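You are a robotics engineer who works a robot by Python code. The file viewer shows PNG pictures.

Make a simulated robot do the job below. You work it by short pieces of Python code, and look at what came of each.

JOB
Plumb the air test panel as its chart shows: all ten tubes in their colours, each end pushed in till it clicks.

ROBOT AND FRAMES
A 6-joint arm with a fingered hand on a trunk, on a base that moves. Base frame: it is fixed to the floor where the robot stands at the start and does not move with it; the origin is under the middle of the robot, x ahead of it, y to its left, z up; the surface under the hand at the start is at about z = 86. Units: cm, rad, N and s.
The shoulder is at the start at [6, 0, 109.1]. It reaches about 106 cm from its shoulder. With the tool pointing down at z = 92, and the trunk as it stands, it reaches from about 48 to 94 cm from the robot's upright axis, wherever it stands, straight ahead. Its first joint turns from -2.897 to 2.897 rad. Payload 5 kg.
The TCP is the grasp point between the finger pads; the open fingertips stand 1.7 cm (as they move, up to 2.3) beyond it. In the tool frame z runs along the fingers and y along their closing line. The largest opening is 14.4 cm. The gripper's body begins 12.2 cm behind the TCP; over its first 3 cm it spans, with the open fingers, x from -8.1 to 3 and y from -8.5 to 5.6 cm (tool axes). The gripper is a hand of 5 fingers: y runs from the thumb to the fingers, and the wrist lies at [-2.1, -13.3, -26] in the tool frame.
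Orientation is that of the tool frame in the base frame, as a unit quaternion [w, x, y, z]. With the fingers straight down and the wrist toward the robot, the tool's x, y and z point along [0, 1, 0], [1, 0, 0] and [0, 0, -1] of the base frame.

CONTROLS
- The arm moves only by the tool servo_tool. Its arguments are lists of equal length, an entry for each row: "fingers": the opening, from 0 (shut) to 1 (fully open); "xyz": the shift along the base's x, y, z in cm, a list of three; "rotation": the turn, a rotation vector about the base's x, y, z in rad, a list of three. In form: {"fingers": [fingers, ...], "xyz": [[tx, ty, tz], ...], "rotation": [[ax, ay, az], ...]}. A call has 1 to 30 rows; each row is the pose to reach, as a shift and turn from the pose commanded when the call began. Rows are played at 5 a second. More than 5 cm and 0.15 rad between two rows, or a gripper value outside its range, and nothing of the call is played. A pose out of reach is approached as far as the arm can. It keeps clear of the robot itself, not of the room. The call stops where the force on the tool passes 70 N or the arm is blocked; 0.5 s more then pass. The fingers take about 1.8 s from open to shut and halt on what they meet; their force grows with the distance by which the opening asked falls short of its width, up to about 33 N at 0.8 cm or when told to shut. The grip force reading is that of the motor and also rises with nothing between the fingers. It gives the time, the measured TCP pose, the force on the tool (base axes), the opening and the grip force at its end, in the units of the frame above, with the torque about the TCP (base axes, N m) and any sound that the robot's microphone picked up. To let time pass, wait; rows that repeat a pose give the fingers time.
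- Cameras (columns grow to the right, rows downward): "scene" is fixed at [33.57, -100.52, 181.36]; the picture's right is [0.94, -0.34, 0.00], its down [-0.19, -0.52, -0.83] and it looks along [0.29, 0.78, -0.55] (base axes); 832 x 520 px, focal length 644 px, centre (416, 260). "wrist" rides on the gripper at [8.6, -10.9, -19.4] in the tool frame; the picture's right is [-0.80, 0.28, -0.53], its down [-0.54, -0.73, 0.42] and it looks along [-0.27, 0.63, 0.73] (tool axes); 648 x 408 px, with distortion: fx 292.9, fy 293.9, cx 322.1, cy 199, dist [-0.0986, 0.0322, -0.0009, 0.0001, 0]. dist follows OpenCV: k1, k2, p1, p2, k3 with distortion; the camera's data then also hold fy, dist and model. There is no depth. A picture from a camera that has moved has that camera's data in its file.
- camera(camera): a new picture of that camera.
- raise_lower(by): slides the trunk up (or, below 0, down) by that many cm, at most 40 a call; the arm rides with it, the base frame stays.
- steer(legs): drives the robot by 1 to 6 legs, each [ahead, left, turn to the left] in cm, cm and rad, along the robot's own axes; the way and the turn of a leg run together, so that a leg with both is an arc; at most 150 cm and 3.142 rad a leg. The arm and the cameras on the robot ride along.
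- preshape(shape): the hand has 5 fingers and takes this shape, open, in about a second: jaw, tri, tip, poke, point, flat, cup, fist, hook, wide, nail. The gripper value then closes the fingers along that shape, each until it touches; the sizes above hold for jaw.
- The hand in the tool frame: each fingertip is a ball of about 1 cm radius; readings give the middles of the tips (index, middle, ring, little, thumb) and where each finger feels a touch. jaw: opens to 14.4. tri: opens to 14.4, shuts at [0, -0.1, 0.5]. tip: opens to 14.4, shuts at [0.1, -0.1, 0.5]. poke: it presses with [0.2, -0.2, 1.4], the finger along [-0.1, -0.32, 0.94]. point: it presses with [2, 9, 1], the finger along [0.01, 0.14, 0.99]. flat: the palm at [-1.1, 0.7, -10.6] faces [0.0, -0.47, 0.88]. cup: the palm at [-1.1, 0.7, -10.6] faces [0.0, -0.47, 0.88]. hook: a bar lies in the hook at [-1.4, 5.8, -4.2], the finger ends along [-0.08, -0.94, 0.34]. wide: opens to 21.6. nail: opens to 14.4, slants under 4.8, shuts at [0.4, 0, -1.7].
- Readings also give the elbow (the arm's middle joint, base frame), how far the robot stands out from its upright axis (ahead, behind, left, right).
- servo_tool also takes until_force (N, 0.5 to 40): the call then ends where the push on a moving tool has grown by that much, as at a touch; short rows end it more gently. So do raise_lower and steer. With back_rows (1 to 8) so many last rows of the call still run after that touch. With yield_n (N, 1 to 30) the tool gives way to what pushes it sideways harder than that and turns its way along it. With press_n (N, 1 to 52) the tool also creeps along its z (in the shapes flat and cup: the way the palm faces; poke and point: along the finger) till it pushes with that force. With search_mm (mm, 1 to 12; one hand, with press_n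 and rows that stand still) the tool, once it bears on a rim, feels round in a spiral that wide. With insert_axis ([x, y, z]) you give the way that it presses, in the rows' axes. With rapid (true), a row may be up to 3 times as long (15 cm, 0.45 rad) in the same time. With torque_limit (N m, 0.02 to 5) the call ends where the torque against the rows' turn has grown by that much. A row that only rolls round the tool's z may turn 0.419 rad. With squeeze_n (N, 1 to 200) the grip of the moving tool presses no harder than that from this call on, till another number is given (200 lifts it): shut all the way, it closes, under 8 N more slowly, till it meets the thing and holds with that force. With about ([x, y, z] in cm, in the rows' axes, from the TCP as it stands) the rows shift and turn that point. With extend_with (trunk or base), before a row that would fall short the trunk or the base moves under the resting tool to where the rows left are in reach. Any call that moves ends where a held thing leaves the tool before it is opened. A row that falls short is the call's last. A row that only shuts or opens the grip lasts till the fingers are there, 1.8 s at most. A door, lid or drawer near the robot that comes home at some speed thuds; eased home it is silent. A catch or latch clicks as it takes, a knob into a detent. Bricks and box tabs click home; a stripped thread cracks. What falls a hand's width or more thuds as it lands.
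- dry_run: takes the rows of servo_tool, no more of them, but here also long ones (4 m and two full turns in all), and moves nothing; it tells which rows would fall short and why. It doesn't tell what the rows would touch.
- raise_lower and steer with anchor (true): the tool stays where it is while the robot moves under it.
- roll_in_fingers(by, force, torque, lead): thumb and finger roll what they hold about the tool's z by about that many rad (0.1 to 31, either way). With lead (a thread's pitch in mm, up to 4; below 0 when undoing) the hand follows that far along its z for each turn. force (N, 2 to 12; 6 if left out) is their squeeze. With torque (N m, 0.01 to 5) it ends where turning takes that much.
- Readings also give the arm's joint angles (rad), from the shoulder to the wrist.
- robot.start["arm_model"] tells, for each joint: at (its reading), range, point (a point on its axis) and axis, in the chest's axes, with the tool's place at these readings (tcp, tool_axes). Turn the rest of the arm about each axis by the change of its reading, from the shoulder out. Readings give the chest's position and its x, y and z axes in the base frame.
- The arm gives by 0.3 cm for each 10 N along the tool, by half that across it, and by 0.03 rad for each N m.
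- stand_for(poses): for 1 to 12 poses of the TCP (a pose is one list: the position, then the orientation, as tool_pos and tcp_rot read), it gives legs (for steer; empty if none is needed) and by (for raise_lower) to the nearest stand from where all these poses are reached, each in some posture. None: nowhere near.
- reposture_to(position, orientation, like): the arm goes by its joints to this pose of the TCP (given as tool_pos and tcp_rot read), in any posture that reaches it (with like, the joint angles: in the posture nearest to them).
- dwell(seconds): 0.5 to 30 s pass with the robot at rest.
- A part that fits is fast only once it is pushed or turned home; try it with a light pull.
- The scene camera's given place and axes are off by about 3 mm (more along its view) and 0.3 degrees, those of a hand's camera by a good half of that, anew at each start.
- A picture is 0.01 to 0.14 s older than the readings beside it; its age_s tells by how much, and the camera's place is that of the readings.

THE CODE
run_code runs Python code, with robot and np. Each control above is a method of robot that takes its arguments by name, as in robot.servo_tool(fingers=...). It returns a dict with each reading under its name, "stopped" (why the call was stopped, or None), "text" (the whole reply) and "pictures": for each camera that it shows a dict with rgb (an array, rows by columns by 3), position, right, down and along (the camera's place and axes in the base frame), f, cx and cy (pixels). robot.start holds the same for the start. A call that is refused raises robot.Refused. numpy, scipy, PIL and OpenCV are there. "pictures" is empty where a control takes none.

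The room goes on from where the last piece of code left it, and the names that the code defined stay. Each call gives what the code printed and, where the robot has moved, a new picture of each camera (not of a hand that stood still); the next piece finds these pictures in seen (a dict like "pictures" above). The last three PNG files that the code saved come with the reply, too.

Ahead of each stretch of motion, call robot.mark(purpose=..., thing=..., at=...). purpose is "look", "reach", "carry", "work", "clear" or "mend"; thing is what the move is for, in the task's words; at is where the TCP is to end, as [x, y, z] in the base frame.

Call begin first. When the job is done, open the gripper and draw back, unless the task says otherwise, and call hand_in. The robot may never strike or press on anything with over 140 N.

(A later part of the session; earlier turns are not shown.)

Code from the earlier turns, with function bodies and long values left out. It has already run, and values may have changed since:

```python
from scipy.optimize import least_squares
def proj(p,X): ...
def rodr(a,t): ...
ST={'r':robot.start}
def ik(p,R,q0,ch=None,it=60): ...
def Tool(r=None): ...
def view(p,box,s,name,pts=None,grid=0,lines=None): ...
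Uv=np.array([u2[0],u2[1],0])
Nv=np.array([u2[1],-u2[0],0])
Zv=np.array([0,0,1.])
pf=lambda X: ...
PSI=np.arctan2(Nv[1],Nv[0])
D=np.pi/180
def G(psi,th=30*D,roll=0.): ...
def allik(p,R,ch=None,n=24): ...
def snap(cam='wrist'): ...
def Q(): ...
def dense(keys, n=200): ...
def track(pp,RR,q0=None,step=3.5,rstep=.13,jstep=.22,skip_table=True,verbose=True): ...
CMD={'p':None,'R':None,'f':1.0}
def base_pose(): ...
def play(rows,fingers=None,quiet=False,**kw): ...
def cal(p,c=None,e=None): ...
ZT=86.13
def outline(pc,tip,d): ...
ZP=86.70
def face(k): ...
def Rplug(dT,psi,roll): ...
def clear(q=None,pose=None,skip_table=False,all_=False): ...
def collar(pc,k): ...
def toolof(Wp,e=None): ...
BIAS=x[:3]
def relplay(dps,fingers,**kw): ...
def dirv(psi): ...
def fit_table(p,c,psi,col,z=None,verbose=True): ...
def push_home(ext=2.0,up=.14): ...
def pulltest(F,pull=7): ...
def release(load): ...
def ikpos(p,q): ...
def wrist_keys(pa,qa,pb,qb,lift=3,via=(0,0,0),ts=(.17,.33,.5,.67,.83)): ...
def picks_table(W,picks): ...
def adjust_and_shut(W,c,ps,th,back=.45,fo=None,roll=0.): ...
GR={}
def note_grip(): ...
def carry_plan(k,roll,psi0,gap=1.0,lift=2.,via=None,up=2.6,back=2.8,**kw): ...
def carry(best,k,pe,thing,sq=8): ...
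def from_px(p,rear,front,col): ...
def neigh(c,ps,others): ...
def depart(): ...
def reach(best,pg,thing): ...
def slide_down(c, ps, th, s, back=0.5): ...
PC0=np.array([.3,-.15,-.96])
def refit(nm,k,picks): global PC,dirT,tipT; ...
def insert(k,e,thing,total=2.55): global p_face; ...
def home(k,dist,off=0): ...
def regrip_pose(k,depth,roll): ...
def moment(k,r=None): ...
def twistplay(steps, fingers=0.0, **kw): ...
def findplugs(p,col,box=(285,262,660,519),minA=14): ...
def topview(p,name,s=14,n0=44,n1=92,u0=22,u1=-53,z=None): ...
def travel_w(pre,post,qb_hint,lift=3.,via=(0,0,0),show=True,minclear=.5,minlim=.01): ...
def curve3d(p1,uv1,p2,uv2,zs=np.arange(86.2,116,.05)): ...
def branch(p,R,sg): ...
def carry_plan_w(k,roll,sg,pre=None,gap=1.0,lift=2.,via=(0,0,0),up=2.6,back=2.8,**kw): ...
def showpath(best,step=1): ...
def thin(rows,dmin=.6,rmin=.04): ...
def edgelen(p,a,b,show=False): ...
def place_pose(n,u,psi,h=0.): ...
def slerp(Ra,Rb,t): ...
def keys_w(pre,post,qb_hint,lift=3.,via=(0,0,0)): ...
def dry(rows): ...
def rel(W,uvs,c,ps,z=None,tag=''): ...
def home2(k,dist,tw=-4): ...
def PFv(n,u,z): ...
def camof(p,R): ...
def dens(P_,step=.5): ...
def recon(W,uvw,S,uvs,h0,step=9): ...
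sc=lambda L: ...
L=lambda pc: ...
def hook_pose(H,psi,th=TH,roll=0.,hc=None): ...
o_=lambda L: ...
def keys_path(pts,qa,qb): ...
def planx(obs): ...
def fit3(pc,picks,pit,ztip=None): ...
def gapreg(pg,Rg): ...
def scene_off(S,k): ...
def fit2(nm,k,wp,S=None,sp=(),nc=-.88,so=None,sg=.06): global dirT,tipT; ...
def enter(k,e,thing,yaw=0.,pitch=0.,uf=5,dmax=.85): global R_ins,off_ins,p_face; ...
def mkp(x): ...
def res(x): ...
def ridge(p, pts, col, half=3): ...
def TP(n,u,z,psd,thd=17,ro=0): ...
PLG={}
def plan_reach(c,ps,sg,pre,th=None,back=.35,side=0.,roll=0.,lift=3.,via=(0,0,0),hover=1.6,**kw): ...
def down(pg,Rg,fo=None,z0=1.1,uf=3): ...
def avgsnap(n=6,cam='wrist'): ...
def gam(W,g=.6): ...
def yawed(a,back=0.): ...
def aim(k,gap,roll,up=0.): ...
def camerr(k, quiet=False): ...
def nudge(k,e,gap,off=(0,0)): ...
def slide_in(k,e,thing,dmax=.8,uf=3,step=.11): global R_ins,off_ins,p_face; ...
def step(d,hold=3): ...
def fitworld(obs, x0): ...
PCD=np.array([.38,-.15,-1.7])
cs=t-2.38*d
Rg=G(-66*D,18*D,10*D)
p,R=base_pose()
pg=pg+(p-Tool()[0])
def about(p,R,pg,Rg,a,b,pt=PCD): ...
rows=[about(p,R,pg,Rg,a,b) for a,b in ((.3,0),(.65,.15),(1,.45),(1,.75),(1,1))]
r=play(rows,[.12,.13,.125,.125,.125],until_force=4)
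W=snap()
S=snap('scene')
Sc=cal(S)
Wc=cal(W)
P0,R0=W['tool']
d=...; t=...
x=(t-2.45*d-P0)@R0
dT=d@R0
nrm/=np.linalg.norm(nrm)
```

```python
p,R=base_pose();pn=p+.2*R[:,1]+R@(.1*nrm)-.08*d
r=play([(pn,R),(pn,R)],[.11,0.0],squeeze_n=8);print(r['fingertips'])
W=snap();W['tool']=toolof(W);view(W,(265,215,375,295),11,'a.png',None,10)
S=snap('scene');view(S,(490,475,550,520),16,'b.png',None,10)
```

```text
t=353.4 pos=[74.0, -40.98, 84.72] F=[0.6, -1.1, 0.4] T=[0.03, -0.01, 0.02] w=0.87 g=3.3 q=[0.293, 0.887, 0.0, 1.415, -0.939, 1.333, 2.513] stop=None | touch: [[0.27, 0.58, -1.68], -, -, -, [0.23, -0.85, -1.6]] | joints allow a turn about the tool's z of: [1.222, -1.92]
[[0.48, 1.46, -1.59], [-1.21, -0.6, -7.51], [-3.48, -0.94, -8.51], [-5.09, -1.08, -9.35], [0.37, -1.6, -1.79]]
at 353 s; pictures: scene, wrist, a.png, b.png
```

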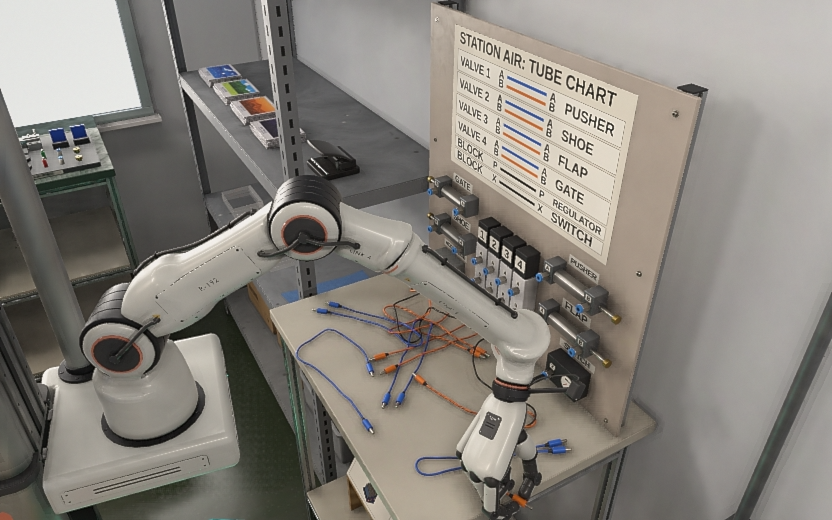

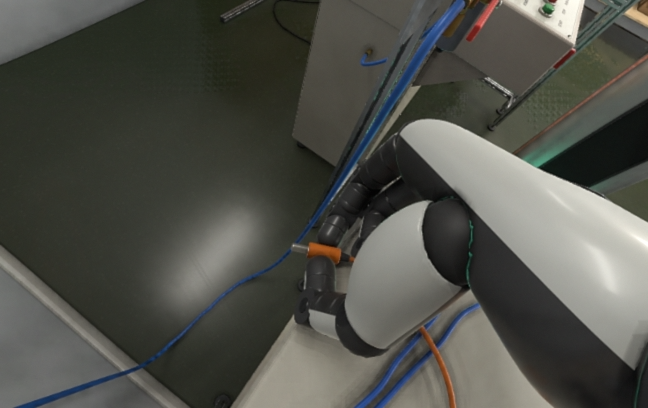

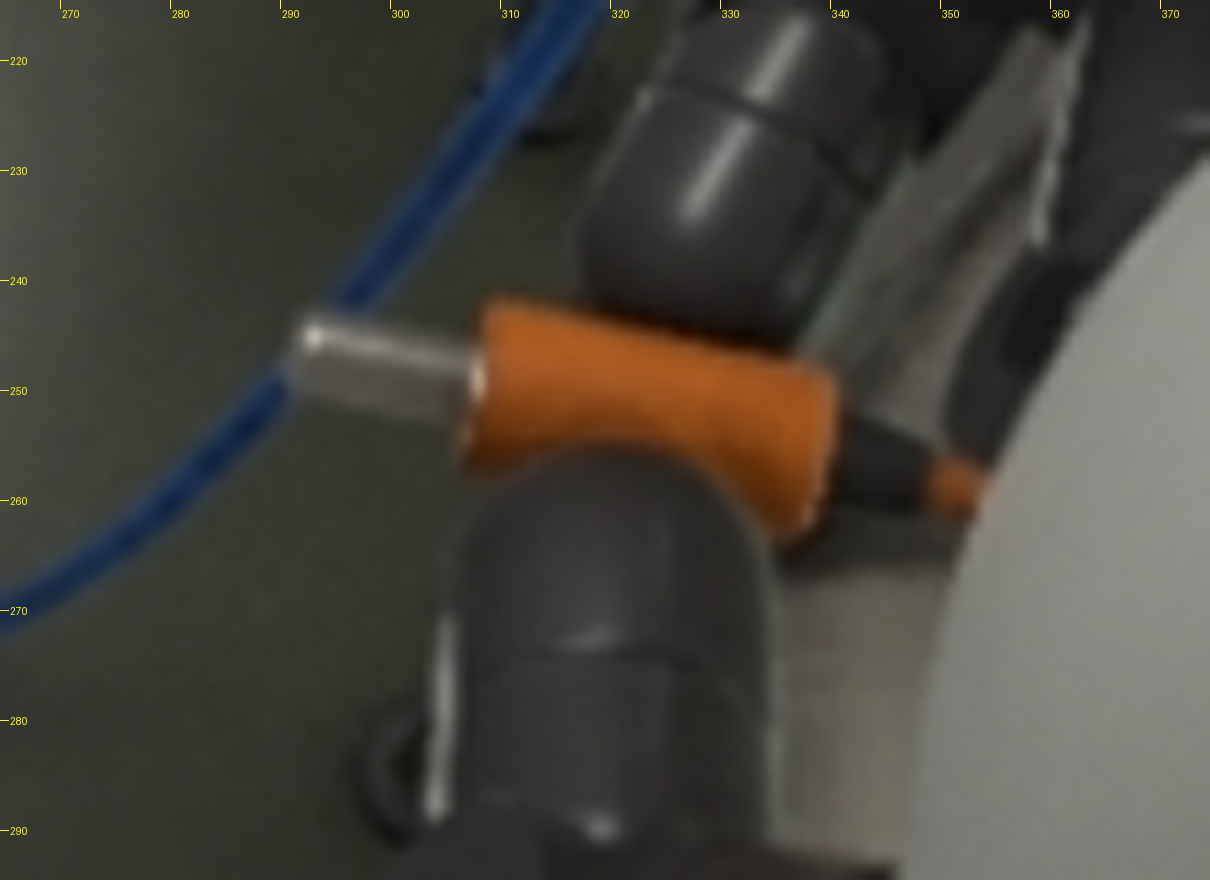

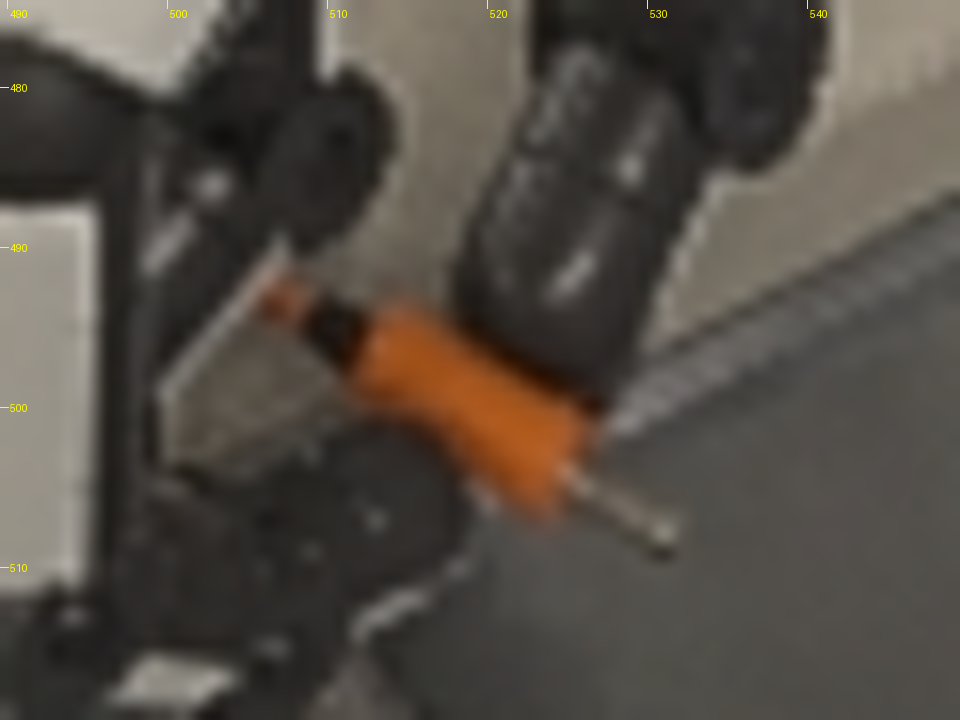

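```python
Sc=cal(S);Wc=cal(W);P0,R0=W['tool']
t,d=fitworld([(Wc,0,(291.5,246.5),.5),(Wc,1.3,(307.6,249.5),.5),(Wc,3.6,(338.7,256),.5),(Wc,4.4,(349,258.2),.5),(Sc,0,(531.3,508.2),.4),(Sc,1.3,(524.8,504.2),.4),(Sc,3.6,(512.7,496.5),.4)],np.r_[t,-1,0])
tipT=(t-P0)@R0;dirT=d@R0;print(tipT,dirT,np.arctan2(dirT[2],dirT[0])/D,np.arcsin(dirT[1])/D,tipT-2.45*dirT)
GR.update(w=.87,pitch=np.arctan2(dirT[2],dirT[0]),yaw=np.arcsin(dirT[1]))
def lookpose(k,roll,yaw=-22,gap=1.7,dz=0.):
    R=rodr(Zv,yaw*D)@Rplug(dirT,PSI,roll*D);return face(k)-gap*Nv+dz*Zv-R@tipT-BIAS,R
p,R=Tool();pl,Rl=lookpose('3B',10)
keys=[(p,R),(p+[0,0,1.5],R),(p+[0,0,4]+1*Uv,slerp(R,Rl,.1)),(PFv(70,-38,94.5),slerp(R,Rl,.5)),(pl-4*Nv-3*Uv,slerp(R,Rl,.9)),(pl,Rl)]
rows,info=track(*dense(keys),step=3.2)
robot.mark(purpose='carry',thing='orange tube end to valve 3 B',at=pl.tolist());CMD['p']=None
r=play([(p+[0,0,.5],R)]+rows,0.0,squeeze_n=8);print(r['fingertips'])
e,W=camerr('3B');S=avgsnap(3,'scene');Sc=cal(S);P0,R0=W['tool'];u=proj(Sc,face('3B'));view(S,(u[0]-24,u[1]-14,u[0]+12,u[1]+14),26,'b.png',None,10,outline(Sc,P0+R0@tipT,R0@dirT))
```

```text
tip [ 67.08 -55.04  86.19] centre [ 66.1  -52.81  86.41] psi,pitch down [-56.7   5.2] res [ 1.  -0.2  2.3  0.8 -0.8 -0.2 -1.  -0.5  1.   0.8  0.4 -0.2  1.4 -0. ]
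[ 2.65 -0.36 -0.45] [ 0.9  -0.15  0.41] 24.537801331839376 -8.599861070003126 [ 0.45  0.   -1.45]
{'ok': True, 'n': 16, 'lim': 0.49, 'minj6': 1.26, 'clear': (1.0, 'table:lit'), 'qend': array([-0.34,  0.64,  0.  ,  1.53, -1.04,  1.36,  2.4 ])}
t=357.3 pos=[81.61, -4.06, 97.04] F=[0.7, 0.1, 0.1] T=[0.0, 0.01, 0.0] w=0.02 g=5.3 q=[-0.33, 0.62, 0.0, 1.567, -1.044, 1.358, 2.414] stop=stopped in row 17: the held thing left the tool; the commanded pose is now the measured one | joints allow a turn about the tool's z of: [1.571, -1.745] | heard: thud | stopped in row 17: the held thing left the tool; the commanded pose is now the measured one
[[0.49, 0.89, -1.51], [-1.23, -0.62, -6.81], [-3.5, -0.96, -8.03], [-5.06, -1.15, -8.84], [0.36, -1.03, -1.82]]
tip rel port [-3.19 -0.76  0.1 ] yaw,pitch [-23.3  -0.4] collar px [0. 0.] 1.35 reading [-3.08 -0.77  0.06]
at 357 s; pictures: scene, wrist, a.png, b.png
```

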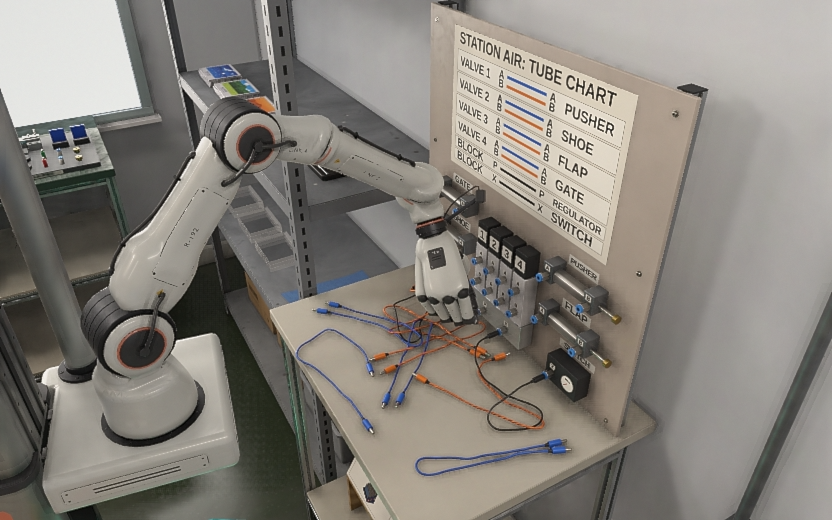

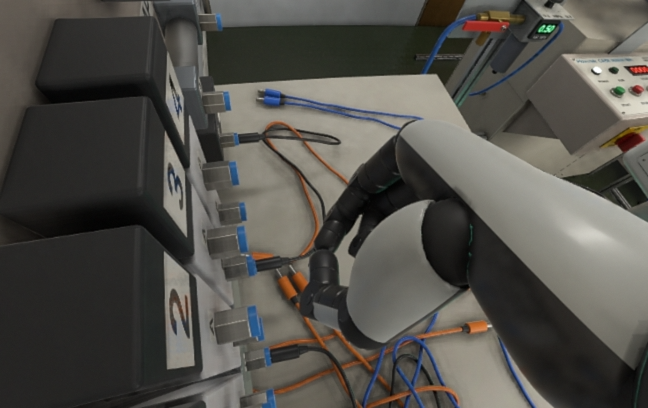

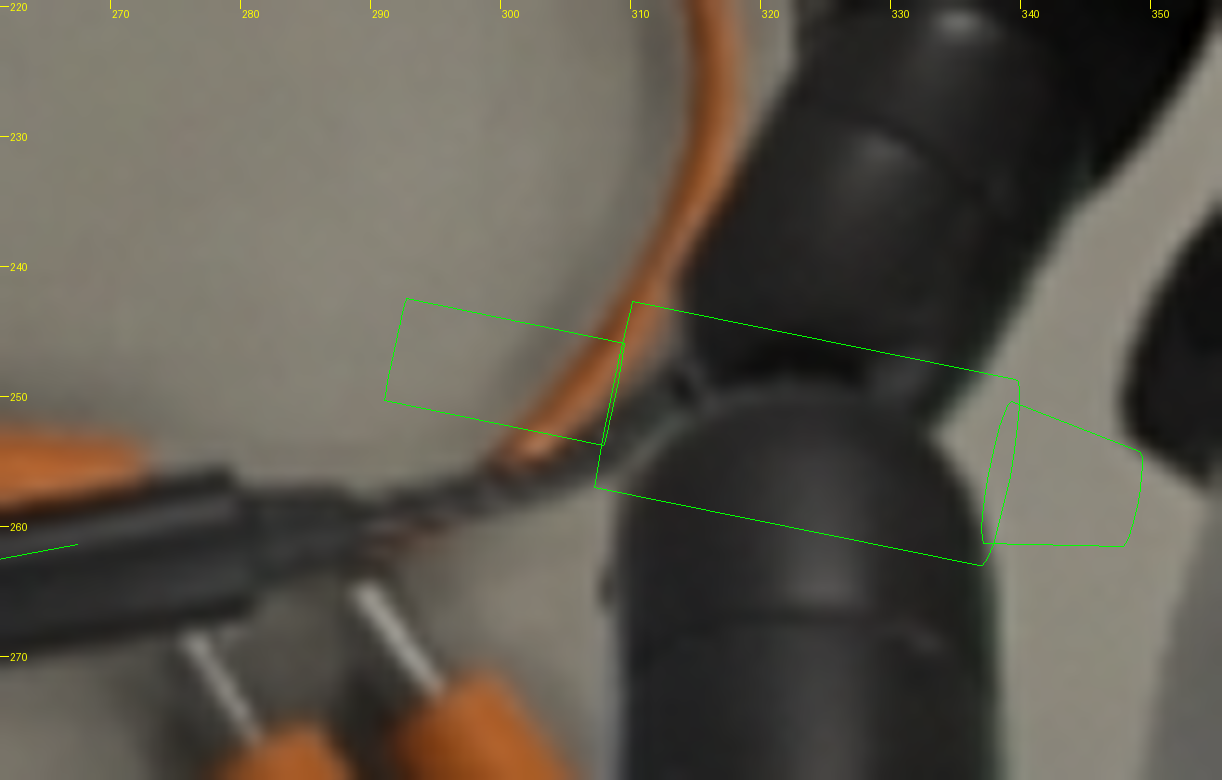

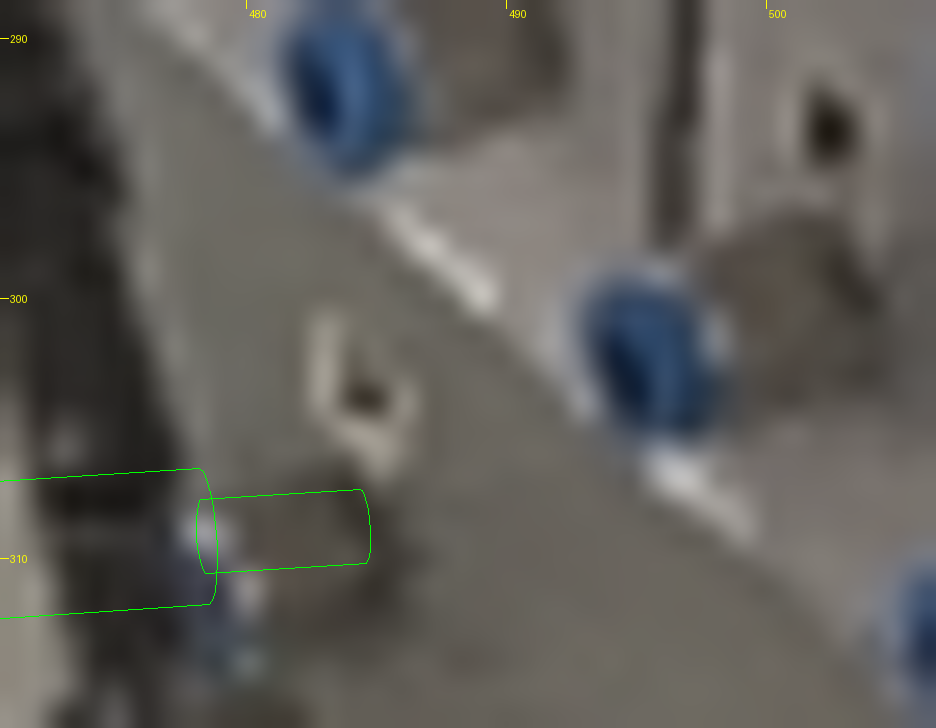

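```python
S=avgsnap(3,'scene');topview(S,'c.png');view(S,(385,325,565,445),7,'a.png',None,10)
PLG['o7']=fit_table(S,PFv(66,-19,0),105*D,'orange');PLG['b7']=fit_table(S,PLG['b7'][0],PLG['b7'][1],'blue');PLG['b8']=fit_table(S,PLG['b8'][0],PLG['b8'][1],'blue')
neigh(*PLG['o7'],{k:PLG[k] for k in('b7','b8','o4')})
```

```text
plug [68.47 -7.72 86.7 ] nuz [ 66.27 -18.89  86.7 ] psi 115.2 corr 0.953
plug [ 62.64 -11.5   86.7 ] nuz [ 59.89 -21.66  86.7 ] psi -129.6 corr 0.927
plug [ 59.91 -10.7   86.7 ] nuz [ 57.33 -20.42  86.7 ] psi -123.3 corr 0.927
b7 ahead,left of: tip [-2.0, 9.1] front [-1.4, 7.9] rear [-0.4, 5.8]
b8 ahead,left of: tip [-0.3, 11.1] front [0.4, 10.0] rear [1.6, 8.0]
o4 ahead,left of: tip [7.1, 5.0] front [6.9, 3.7] rear [6.6, 1.4]
at 357 s; pictures: c.png, a.png
```

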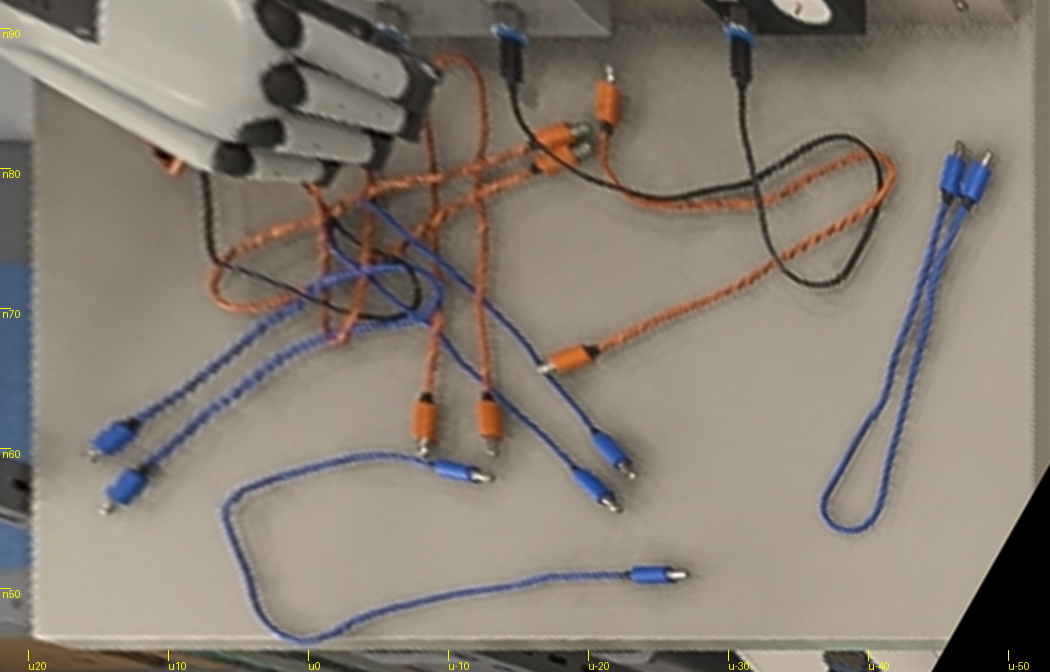

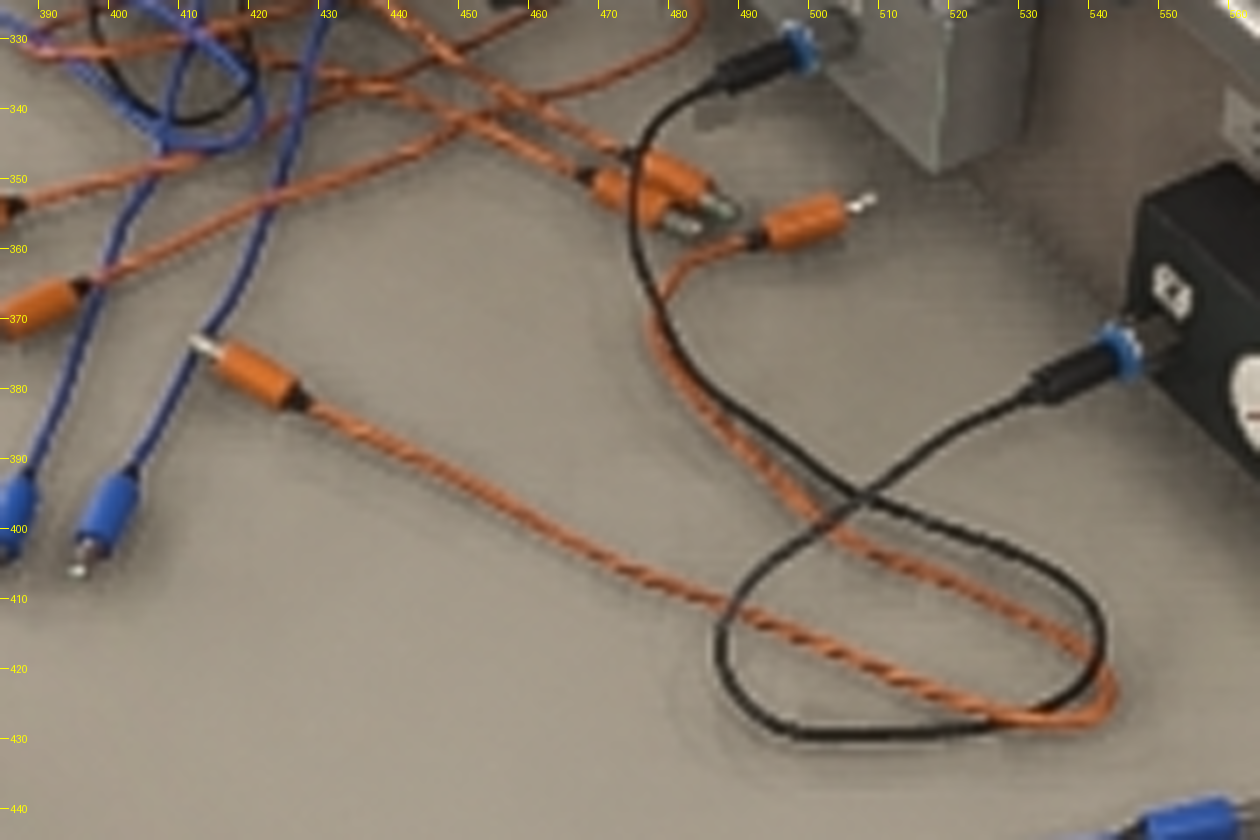

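```python
c7,ps7=PLG['o7'];p,R=Tool();THN=12*D
pre=[(p,R),(p-1.5*Nv,R)]
best,pg,Rg=plan_reach(c7,ps7,-1,pre,th=THN,back=2.05,lift=0,via=-1*Nv)
if best: showpath(best,3)
for psd in (-80,-110,-140,190):
    for q in allik(*TP(54,-32,ZP,psd,12)): print(psd,q.round(2),clear(q,skip_table=True))
```

```text
at grasp [ 0.27  0.52  0.    2.12 -1.55 -0.64  1.37] [(1.5, 'table:thb2'), (7.7, 'X:pip')]
{'ok': True, 'n': 23, 'lim': 0.31, 'minj6': 0.0, 'clear': (2.8, '2B:thb2'), 'qend': array([ 0.27,  0.48,  0.  ,  2.12, -1.6 , -0.65,  1.44])}
[ 78.1 -17.4  98.1] psi -14 pitch -0 [-0.34  0.58  0.    1.64 -1.04  1.33  2.45] (4.4, '2B:thb2')
[ 76.2 -17.9  97.3] psi 6 pitch -3 [-0.32  0.46  0.    1.85 -1.13  1.08  2.34] (6.6, 'parts:cam')
[ 74.5 -18.3  96.4] psi 27 pitch -6 [-0.27  0.36  0.    2.03 -1.22  0.8   2.22] (7.8, 'X:idx')
[ 72.5 -18.8  95.4] psi 48 pitch -9 [-0.17  0.29  0.    2.17 -1.32  0.5   2.09] (8.6, 'X:idx')
[ 70.7 -19.4  94.4] psi 69 pitch -11 [-0.04  0.25  0.    2.24 -1.43  0.18  1.95] (8.7, 'X:idx2')
[ 68.9 -20.   93.4] psi 90 pitch -11 [ 0.1   0.27  0.    2.25 -1.54 -0.15  1.81] (8.2, 'X:pip')
[ 67.5 -20.6  92.6] psi 111 pitch -12 [ 0.22  0.34  0.    2.19 -1.64 -0.48  1.67] (7.5, 'table:thb2')
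[ 66.7 -20.9  89.4] psi 124 pitch -12 [ 0.27  0.46  0.    2.12 -1.63 -0.65  1.49] (4.2, 'table:thb2')
-80 [ 0.05  0.66  0.    1.85 -0.75  1.49  2.75] (1.5, 'table:thb2')
-110 [ 0.18  0.74  0.    1.7  -2.71 -1.65  0.77] (1.5, 'table:thb2')
-110 [ 0.18  0.74  0.    1.7  -0.56  1.65  2.92] (1.5, 'table:thb2')
-140 [ 0.31  0.77  0.    1.65 -2.46 -1.66  1.03] (1.5, 'table:thb2')
190 [ 0.45  0.73  0.    1.72 -2.28 -1.52  1.21] (1.5, 'table:thb2')
190 [ 0.45  0.73  0.    1.72 -0.02  1.52 -2.81] (1.5, 'table:thb2')
at 357 s; pictures: none, as the robot has not moved
```

```python
def heights(r=None):
    r=r or ST['r'];P,R=Tool(r);return [round(float((P+BIAS+R@np.array(r['fingertips'][i]))[2]-ZT),2) for i in (0,4)]
def grasp_view(c,ps,name='a.png'):
    W=snap();W['tool']=toolof(W);Wc=cal(W);P0,R0=W['tool']
    view(W,(250,200,370,300),10,name,{'PC':proj(Wc,P0+R0@PC0)},10,outline(Wc,c+2.45*dirv(ps),dirv(ps)));return W
robot.mark(purpose='reach',thing='orange tube end',at=pg.tolist());CMD['p']=None
r=play(best[0],.09,quiet=True);r=down(pg,Rg,uf=3)
W=snap();W['tool']=toolof(W);c7,ps7=fit_table(W,c7,ps7,'orange');W=grasp_view(c7,ps7);P0,R0=W['tool'];print('rel',(P0+R0@PC0-c7)@dirv(ps7),(P0+R0@PC0-c7)@np.cross(Zv,dirv(ps7)))
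```

```text
t=364.7 pos=[69.32, -9.85, 85.32] F=[-1.0, 0.1, 1.6] T=[-0.02, 0.02, -0.02] w=1.38 g=0.1 q=[0.276, 0.531, 0.0, 2.11, -1.552, -0.639, 1.375] stop=stopped in row 9: the force on the tool changed by as much as was asked; the commanded pose now lies on the row's line, as far along as the tool got | touch: [-, -, -, -, [-0.29, -0.94, -0.72]] | joints allow a turn about the tool's z of: [0.698, -3.491] | stopped in row 9: the force on the tool changed by as much as was asked; the commanded pose now lies on the row's line, as far along as the tool got
ball heights [0.81, 1.09]
plug [68.59 -7.86 86.7 ] nuz [ 66.35 -19.05  86.7 ] psi 119.5 corr 0.967
rel -2.1094757825931185 0.30997706202190445
at 365 s; pictures: scene, wrist, a.png
```

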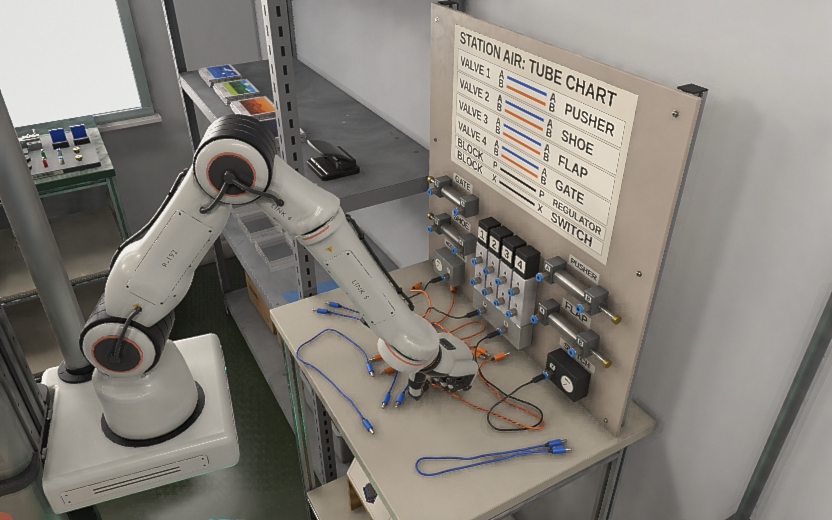

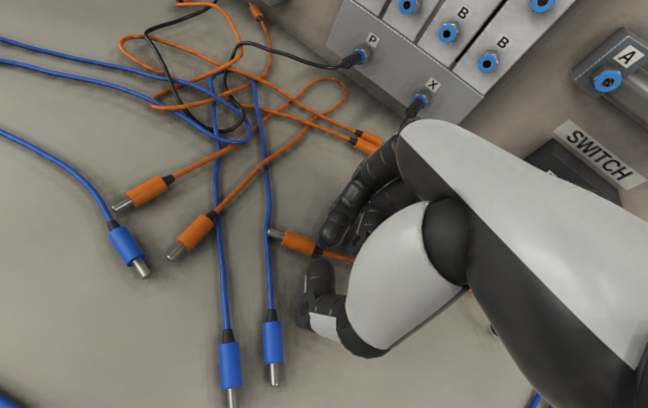

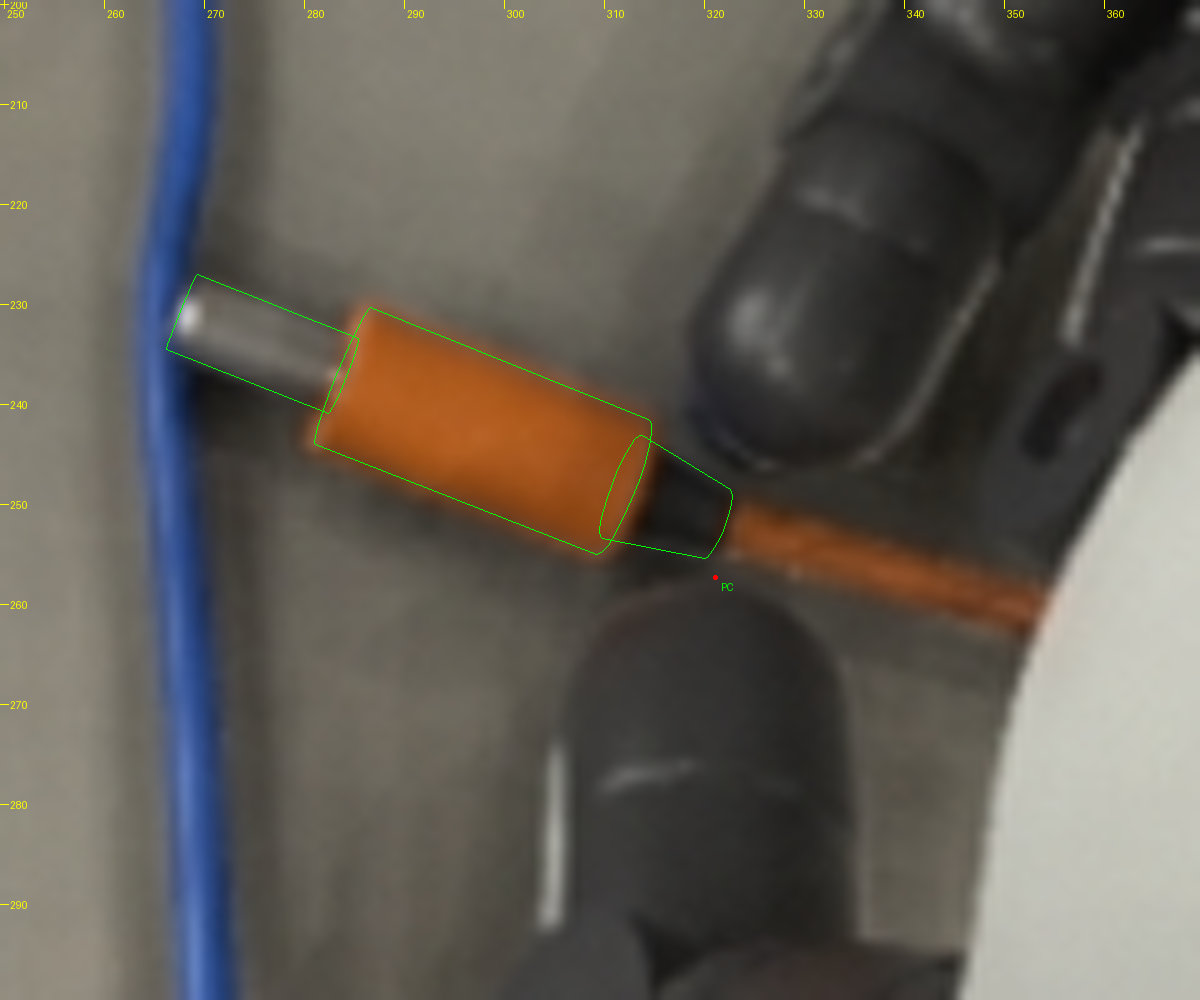

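```python
def shut2(shift=(0,0,0),sq=10,n=3):
    r=relplay([np.array(shift,float)]*n,0.0,press_n=3,insert_axis=[0,0,-1],squeeze_n=sq);print(r['fingertips']);return r
d=dirv(ps7);r=shut2(.15*d-.2*np.cross(Zv,d))
W=grasp_view(c7,ps7)
```

```text
t=365.8 pos=[69.35, -9.73, 85.26] F=[-0.7, 0.6, 1.2] T=[-0.06, -0.02, 0.0] w=0.06 g=7.3 q=[0.271, 0.531, 0.0, 2.11, -1.546, -0.635, 1.374] stop=None | mean force: [-0.25, -0.27, 2.17] | touch: [[0.6, 0.22, -1.35], -, -, -, [0.29, -0.37, -0.99]] | joints allow a turn about the tool's z of: [0.524, -3.491]
[[0.54, 1.0, -1.67], [-1.17, -0.56, -6.99], [-3.52, -0.99, -8.06], [-5.15, -1.15, -8.96], [0.31, -1.19, -1.81]]
at 366 s; pictures: scene, wrist, a.png
```

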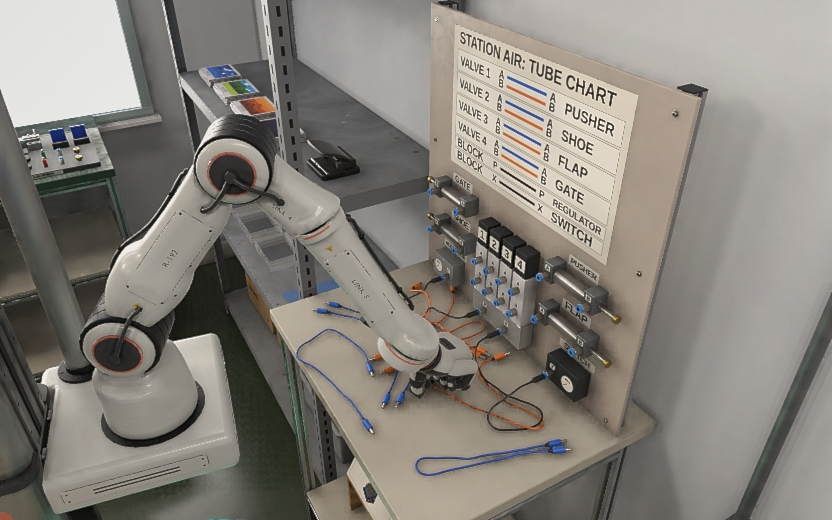

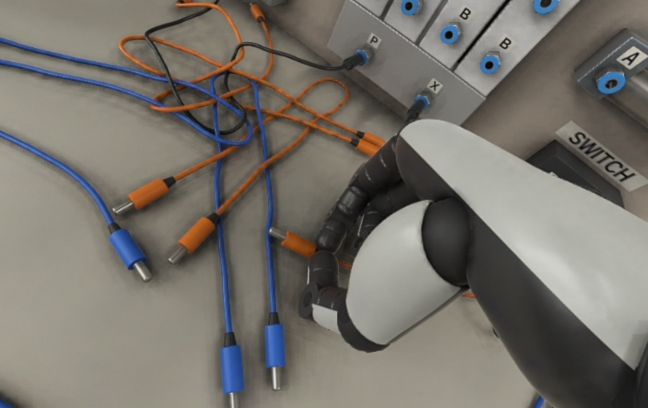

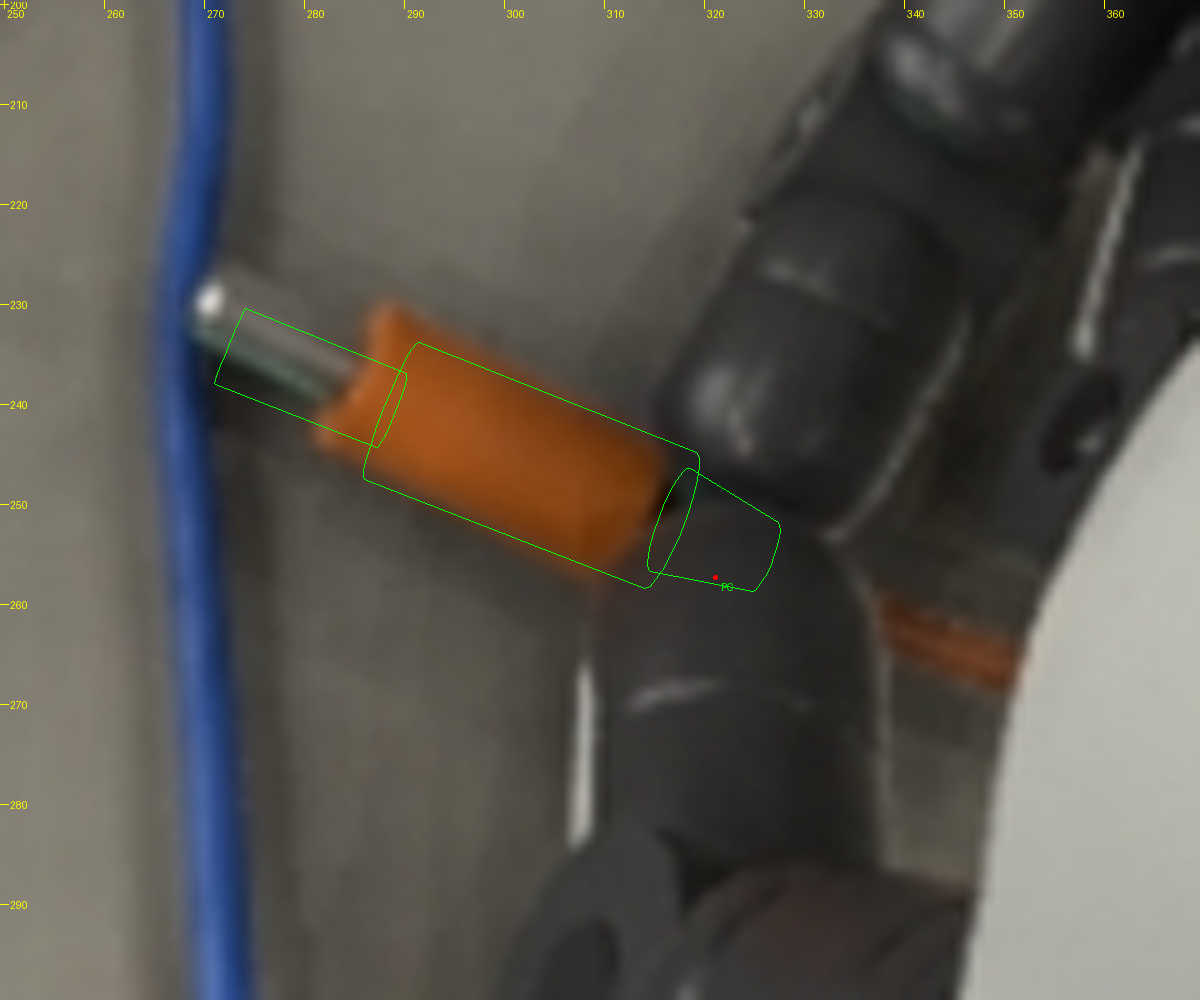

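```python
p,R=Tool();CMD['p']=None
robot.mark(purpose='carry',thing='orange tube, out of the black loop',at=(p+[0,0,5]).tolist())
r=play([(p+[0,0,z],R) for z in (.6,1.5,2.7,4,5)],0.0,squeeze_n=12);print(r['fingertips'])
W=snap();W['tool']=toolof(W);view(W,(250,200,370,300),10,'a.png',None,10)
```

```text
t=367.4 pos=[69.43, -9.58, 90.25] F=[-0.6, -0.8, -0.2] T=[-0.01, -0.01, 0.01] w=0.0 g=5.4 q=[0.271, 0.414, 0.0, 2.122, -1.702, -0.663, 1.573] stop=None | touch: [[0.6, 0.2, -1.0], -, -, -, [0.58, -0.25, -0.9]] | joints allow a turn about the tool's z of: [0.524, -3.491]
[[0.55, 0.86, -1.55], [-1.18, -0.39, -8.08], [-3.63, -0.76, -9.1], [-5.21, -0.85, -9.83], [0.31, -1.19, -1.81]]
at 367 s; pictures: scene, wrist, a.png
```

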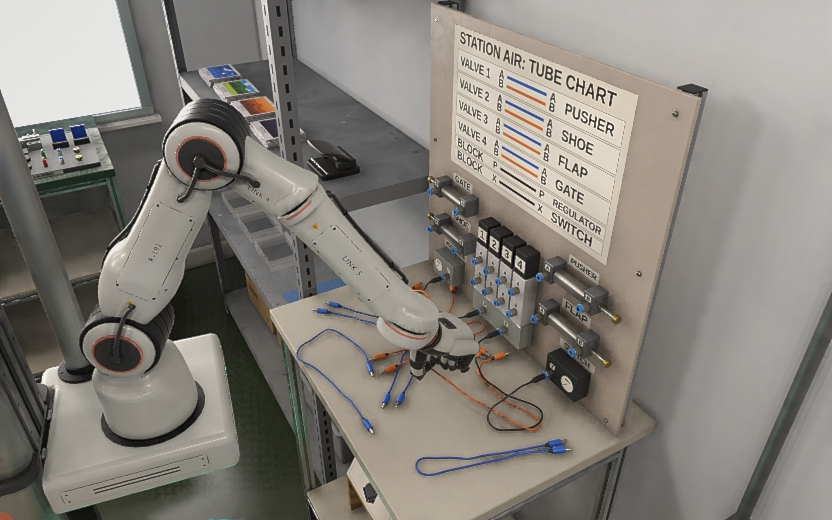

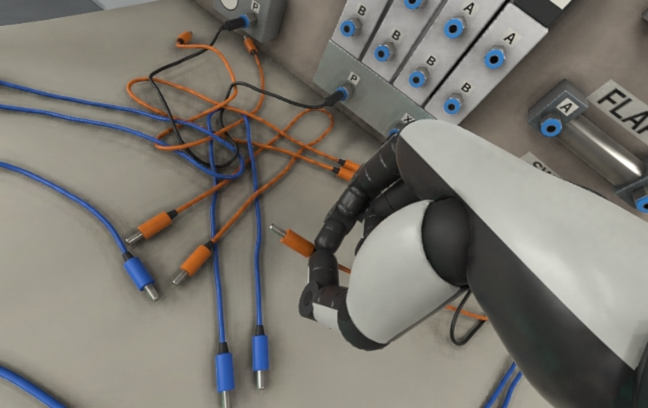

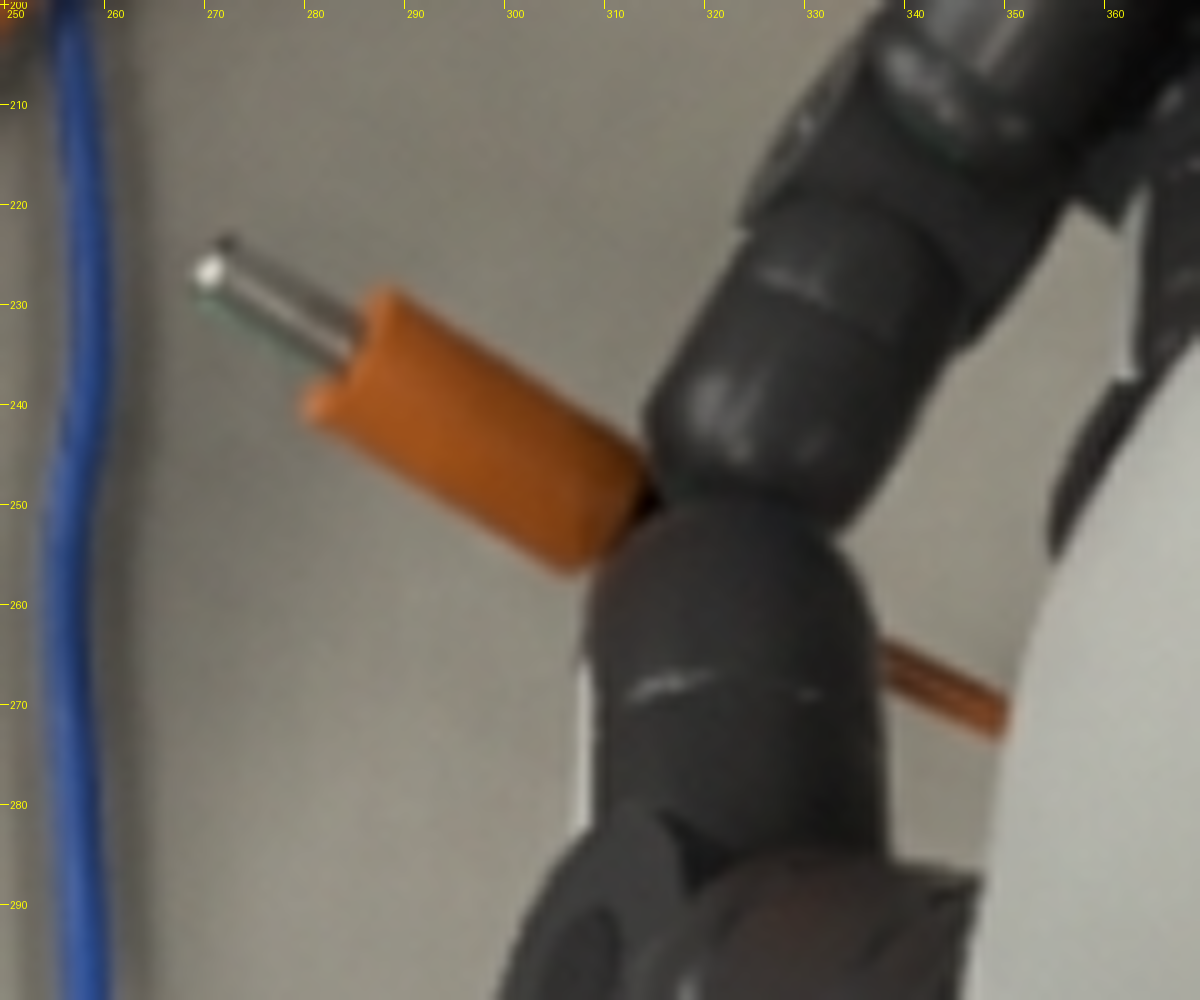

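```python
def fitneck(W,wp,S=None,sp=(),so=(0,0),neck=(.55,-.05,-.95),sn=4.25,sg=.12,prior=None):
    global tipT,dirT
    Wc=cal(W);P0,R0=W['tool'];Sc=cal(S) if S is not None else None
    mk=lambda x:(x[:3],np.array([np.cos(x[3])*np.cos(x[4]),np.sin(x[4]),np.sin(x[3])*np.cos(x[4])]))
    def res(x):
        t,d=mk(x);o=[]
        for s,uv in wp: o+=list((proj(Wc,P0+R0@(t-s*d))-uv)/.5)
        for s,uv in sp: o+=list((proj(Sc,P0+R0@(t-s*d))+so-uv)/.3)
        c=t-d*((t-np.array(neck))@d);o+=list((c-neck)/sg)
        if prior: o+=[(x[3]-prior[0]*D)/(prior[2]*D),(x[4]-prior[1]*D)/(prior[3]*D)]
        return o
    s=least_squares(res,[4.5,0,-.5,.1,0]);tipT,dirT=mk(s.x);print('tip',tipT.round(2),'pitch,yaw',(s.x[3:]/D).round(1),'neck',(tipT-4.25*dirT).round(2),'res',s.fun.round(1))
fitneck(W,[(0,(270,226.5)),(1.3,(284,234.7)),(3.6,(309.5,249.7))],prior=(0,0,20,5))
p,R=Tool();Rl=G(9.5*D,14*D,10*D);pl=face('flapB')-3*Nv-Rl@tipT-BIAS;pl[2]=101.3
pre=[(p,R),(p+[0,0,1.5],R)];post=[(pl-2*Nv,Rl),(pl,Rl)]
best=travel_w(pre,post,branch(*post[0],+1),lift=1,via=-1*Nv);showpath(best,3)
```

```text
tip [ 5.01 -0.24 -1.05] pitch,yaw [-1.7 -2.3] neck [ 0.77 -0.07 -0.92] res [-0.9 -0.6  0.9  0.6  0.  -0.1  0.  -0.1  0.3 -0.1 -0.5]
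{'ok': True, 'n': 19, 'lim': 0.32, 'minj6': 0.0, 'clear': (6.1, 'table:thb2'), 'qend': array([ 0.18,  0.46,  0.  ,  1.66, -0.8 ,  0.86,  1.48])}
[ 66.7 -20.8  92.9] psi 117 pitch 14 [ 0.27  0.38  0.    2.12 -1.75 -0.67  1.64] (7.7, 'table:thb2')
[ 67.6 -24.3  95. ] psi 98 pitch 12 [ 0.26  0.26  0.    2.22 -1.58 -0.4   1.61] (9.8, 'table:thb2')
[ 69.  -28.2  97.3] psi 77 pitch 11 [ 0.21  0.2   0.    2.24 -1.4  -0.1   1.59] (9.6, 'flapA:pip')
[ 70.4 -31.6  98.9] psi 61 pitch 11 [ 0.17  0.2   0.    2.19 -1.22  0.15  1.54] (10.1, 'flapB:pip')
[ 72.3 -35.5 100.6] psi 40 pitch 13 [ 0.15  0.26  0.    2.04 -1.05  0.44  1.53] (9.4, 'flapB:pip')
[ 73.9 -39.2 101.8] psi 19 pitch 15 [ 0.17  0.35  0.    1.85 -0.87  0.7   1.51] (10.1, 'flapB:idx2')
[ 77.3 -41.  102.3] psi 9 pitch 16 [ 0.18  0.46  0.    1.66 -0.8   0.86  1.48] (7.3, 'pushB:thb3')
at 367 s; pictures: none, as the robot has not moved
```

```python
robot.mark(purpose='carry',thing='orange tube end to FLAP B',at=pl.tolist())
r=play(best[0],0.0,squeeze_n=26);print(r['fingertips'])
def both(k,name=('a.png','b.png')):
    W=snap();W['tool']=toolof(W);S=avgsnap(2,'scene');Sc=cal(S);Wc=cal(W);P0,R0=W['tool']
    view(W,(240,195,360,290),10,name[0],None,10,outline(Wc,P0+R0@tipT,R0@dirT)+collar(Wc,k))
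    u=proj(Sc,P0+R0@(tipT-1.5*dirT));view(S,(u[0]-22,u[1]-17,u[0]+26,u[1]+17),22,name[1],None,10,outline(Sc,P0+R0@tipT,R0@dirT))
    print('model wrist',[proj(Wc,P0+R0@(tipT-s*dirT)).round(1).tolist() for s in(0,1.3,3.6)],'scene',[proj(Sc,P0+R0@(tipT-s*dirT)).round(1).tolist() for s in(0,1.3,3.6)]);return W,S
W,S=both('flapB')
```

```text
t=371.9 pos=[83.08, -27.58, 101.2] F=[0.0, -0.8, -0.9] T=[0.01, 0.02, 0.02] w=0.0 g=11.6 q=[0.175, 0.464, 0.0, 1.653, -0.813, 0.871, 1.482] stop=None | touch: [[0.57, -0.09, -0.78], -, -, -, [0.37, -0.4, -0.85]] | joints allow a turn about the tool's z of: [1.571, -0.524]
[[0.59, 0.59, -1.64], [-1.21, -0.42, -7.99], [-3.54, -0.66, -9.02], [-5.21, -0.85, -9.83], [-0.29, -0.87, -1.73]]
model wrist [[269.6, 226.2], [284.5, 235.0], [309.5, 249.7]] scene [[558.6, 353.1], [552.9, 356.8], [542.7, 363.5]]
at 372 s; pictures: scene, wrist, a.png, b.png
```

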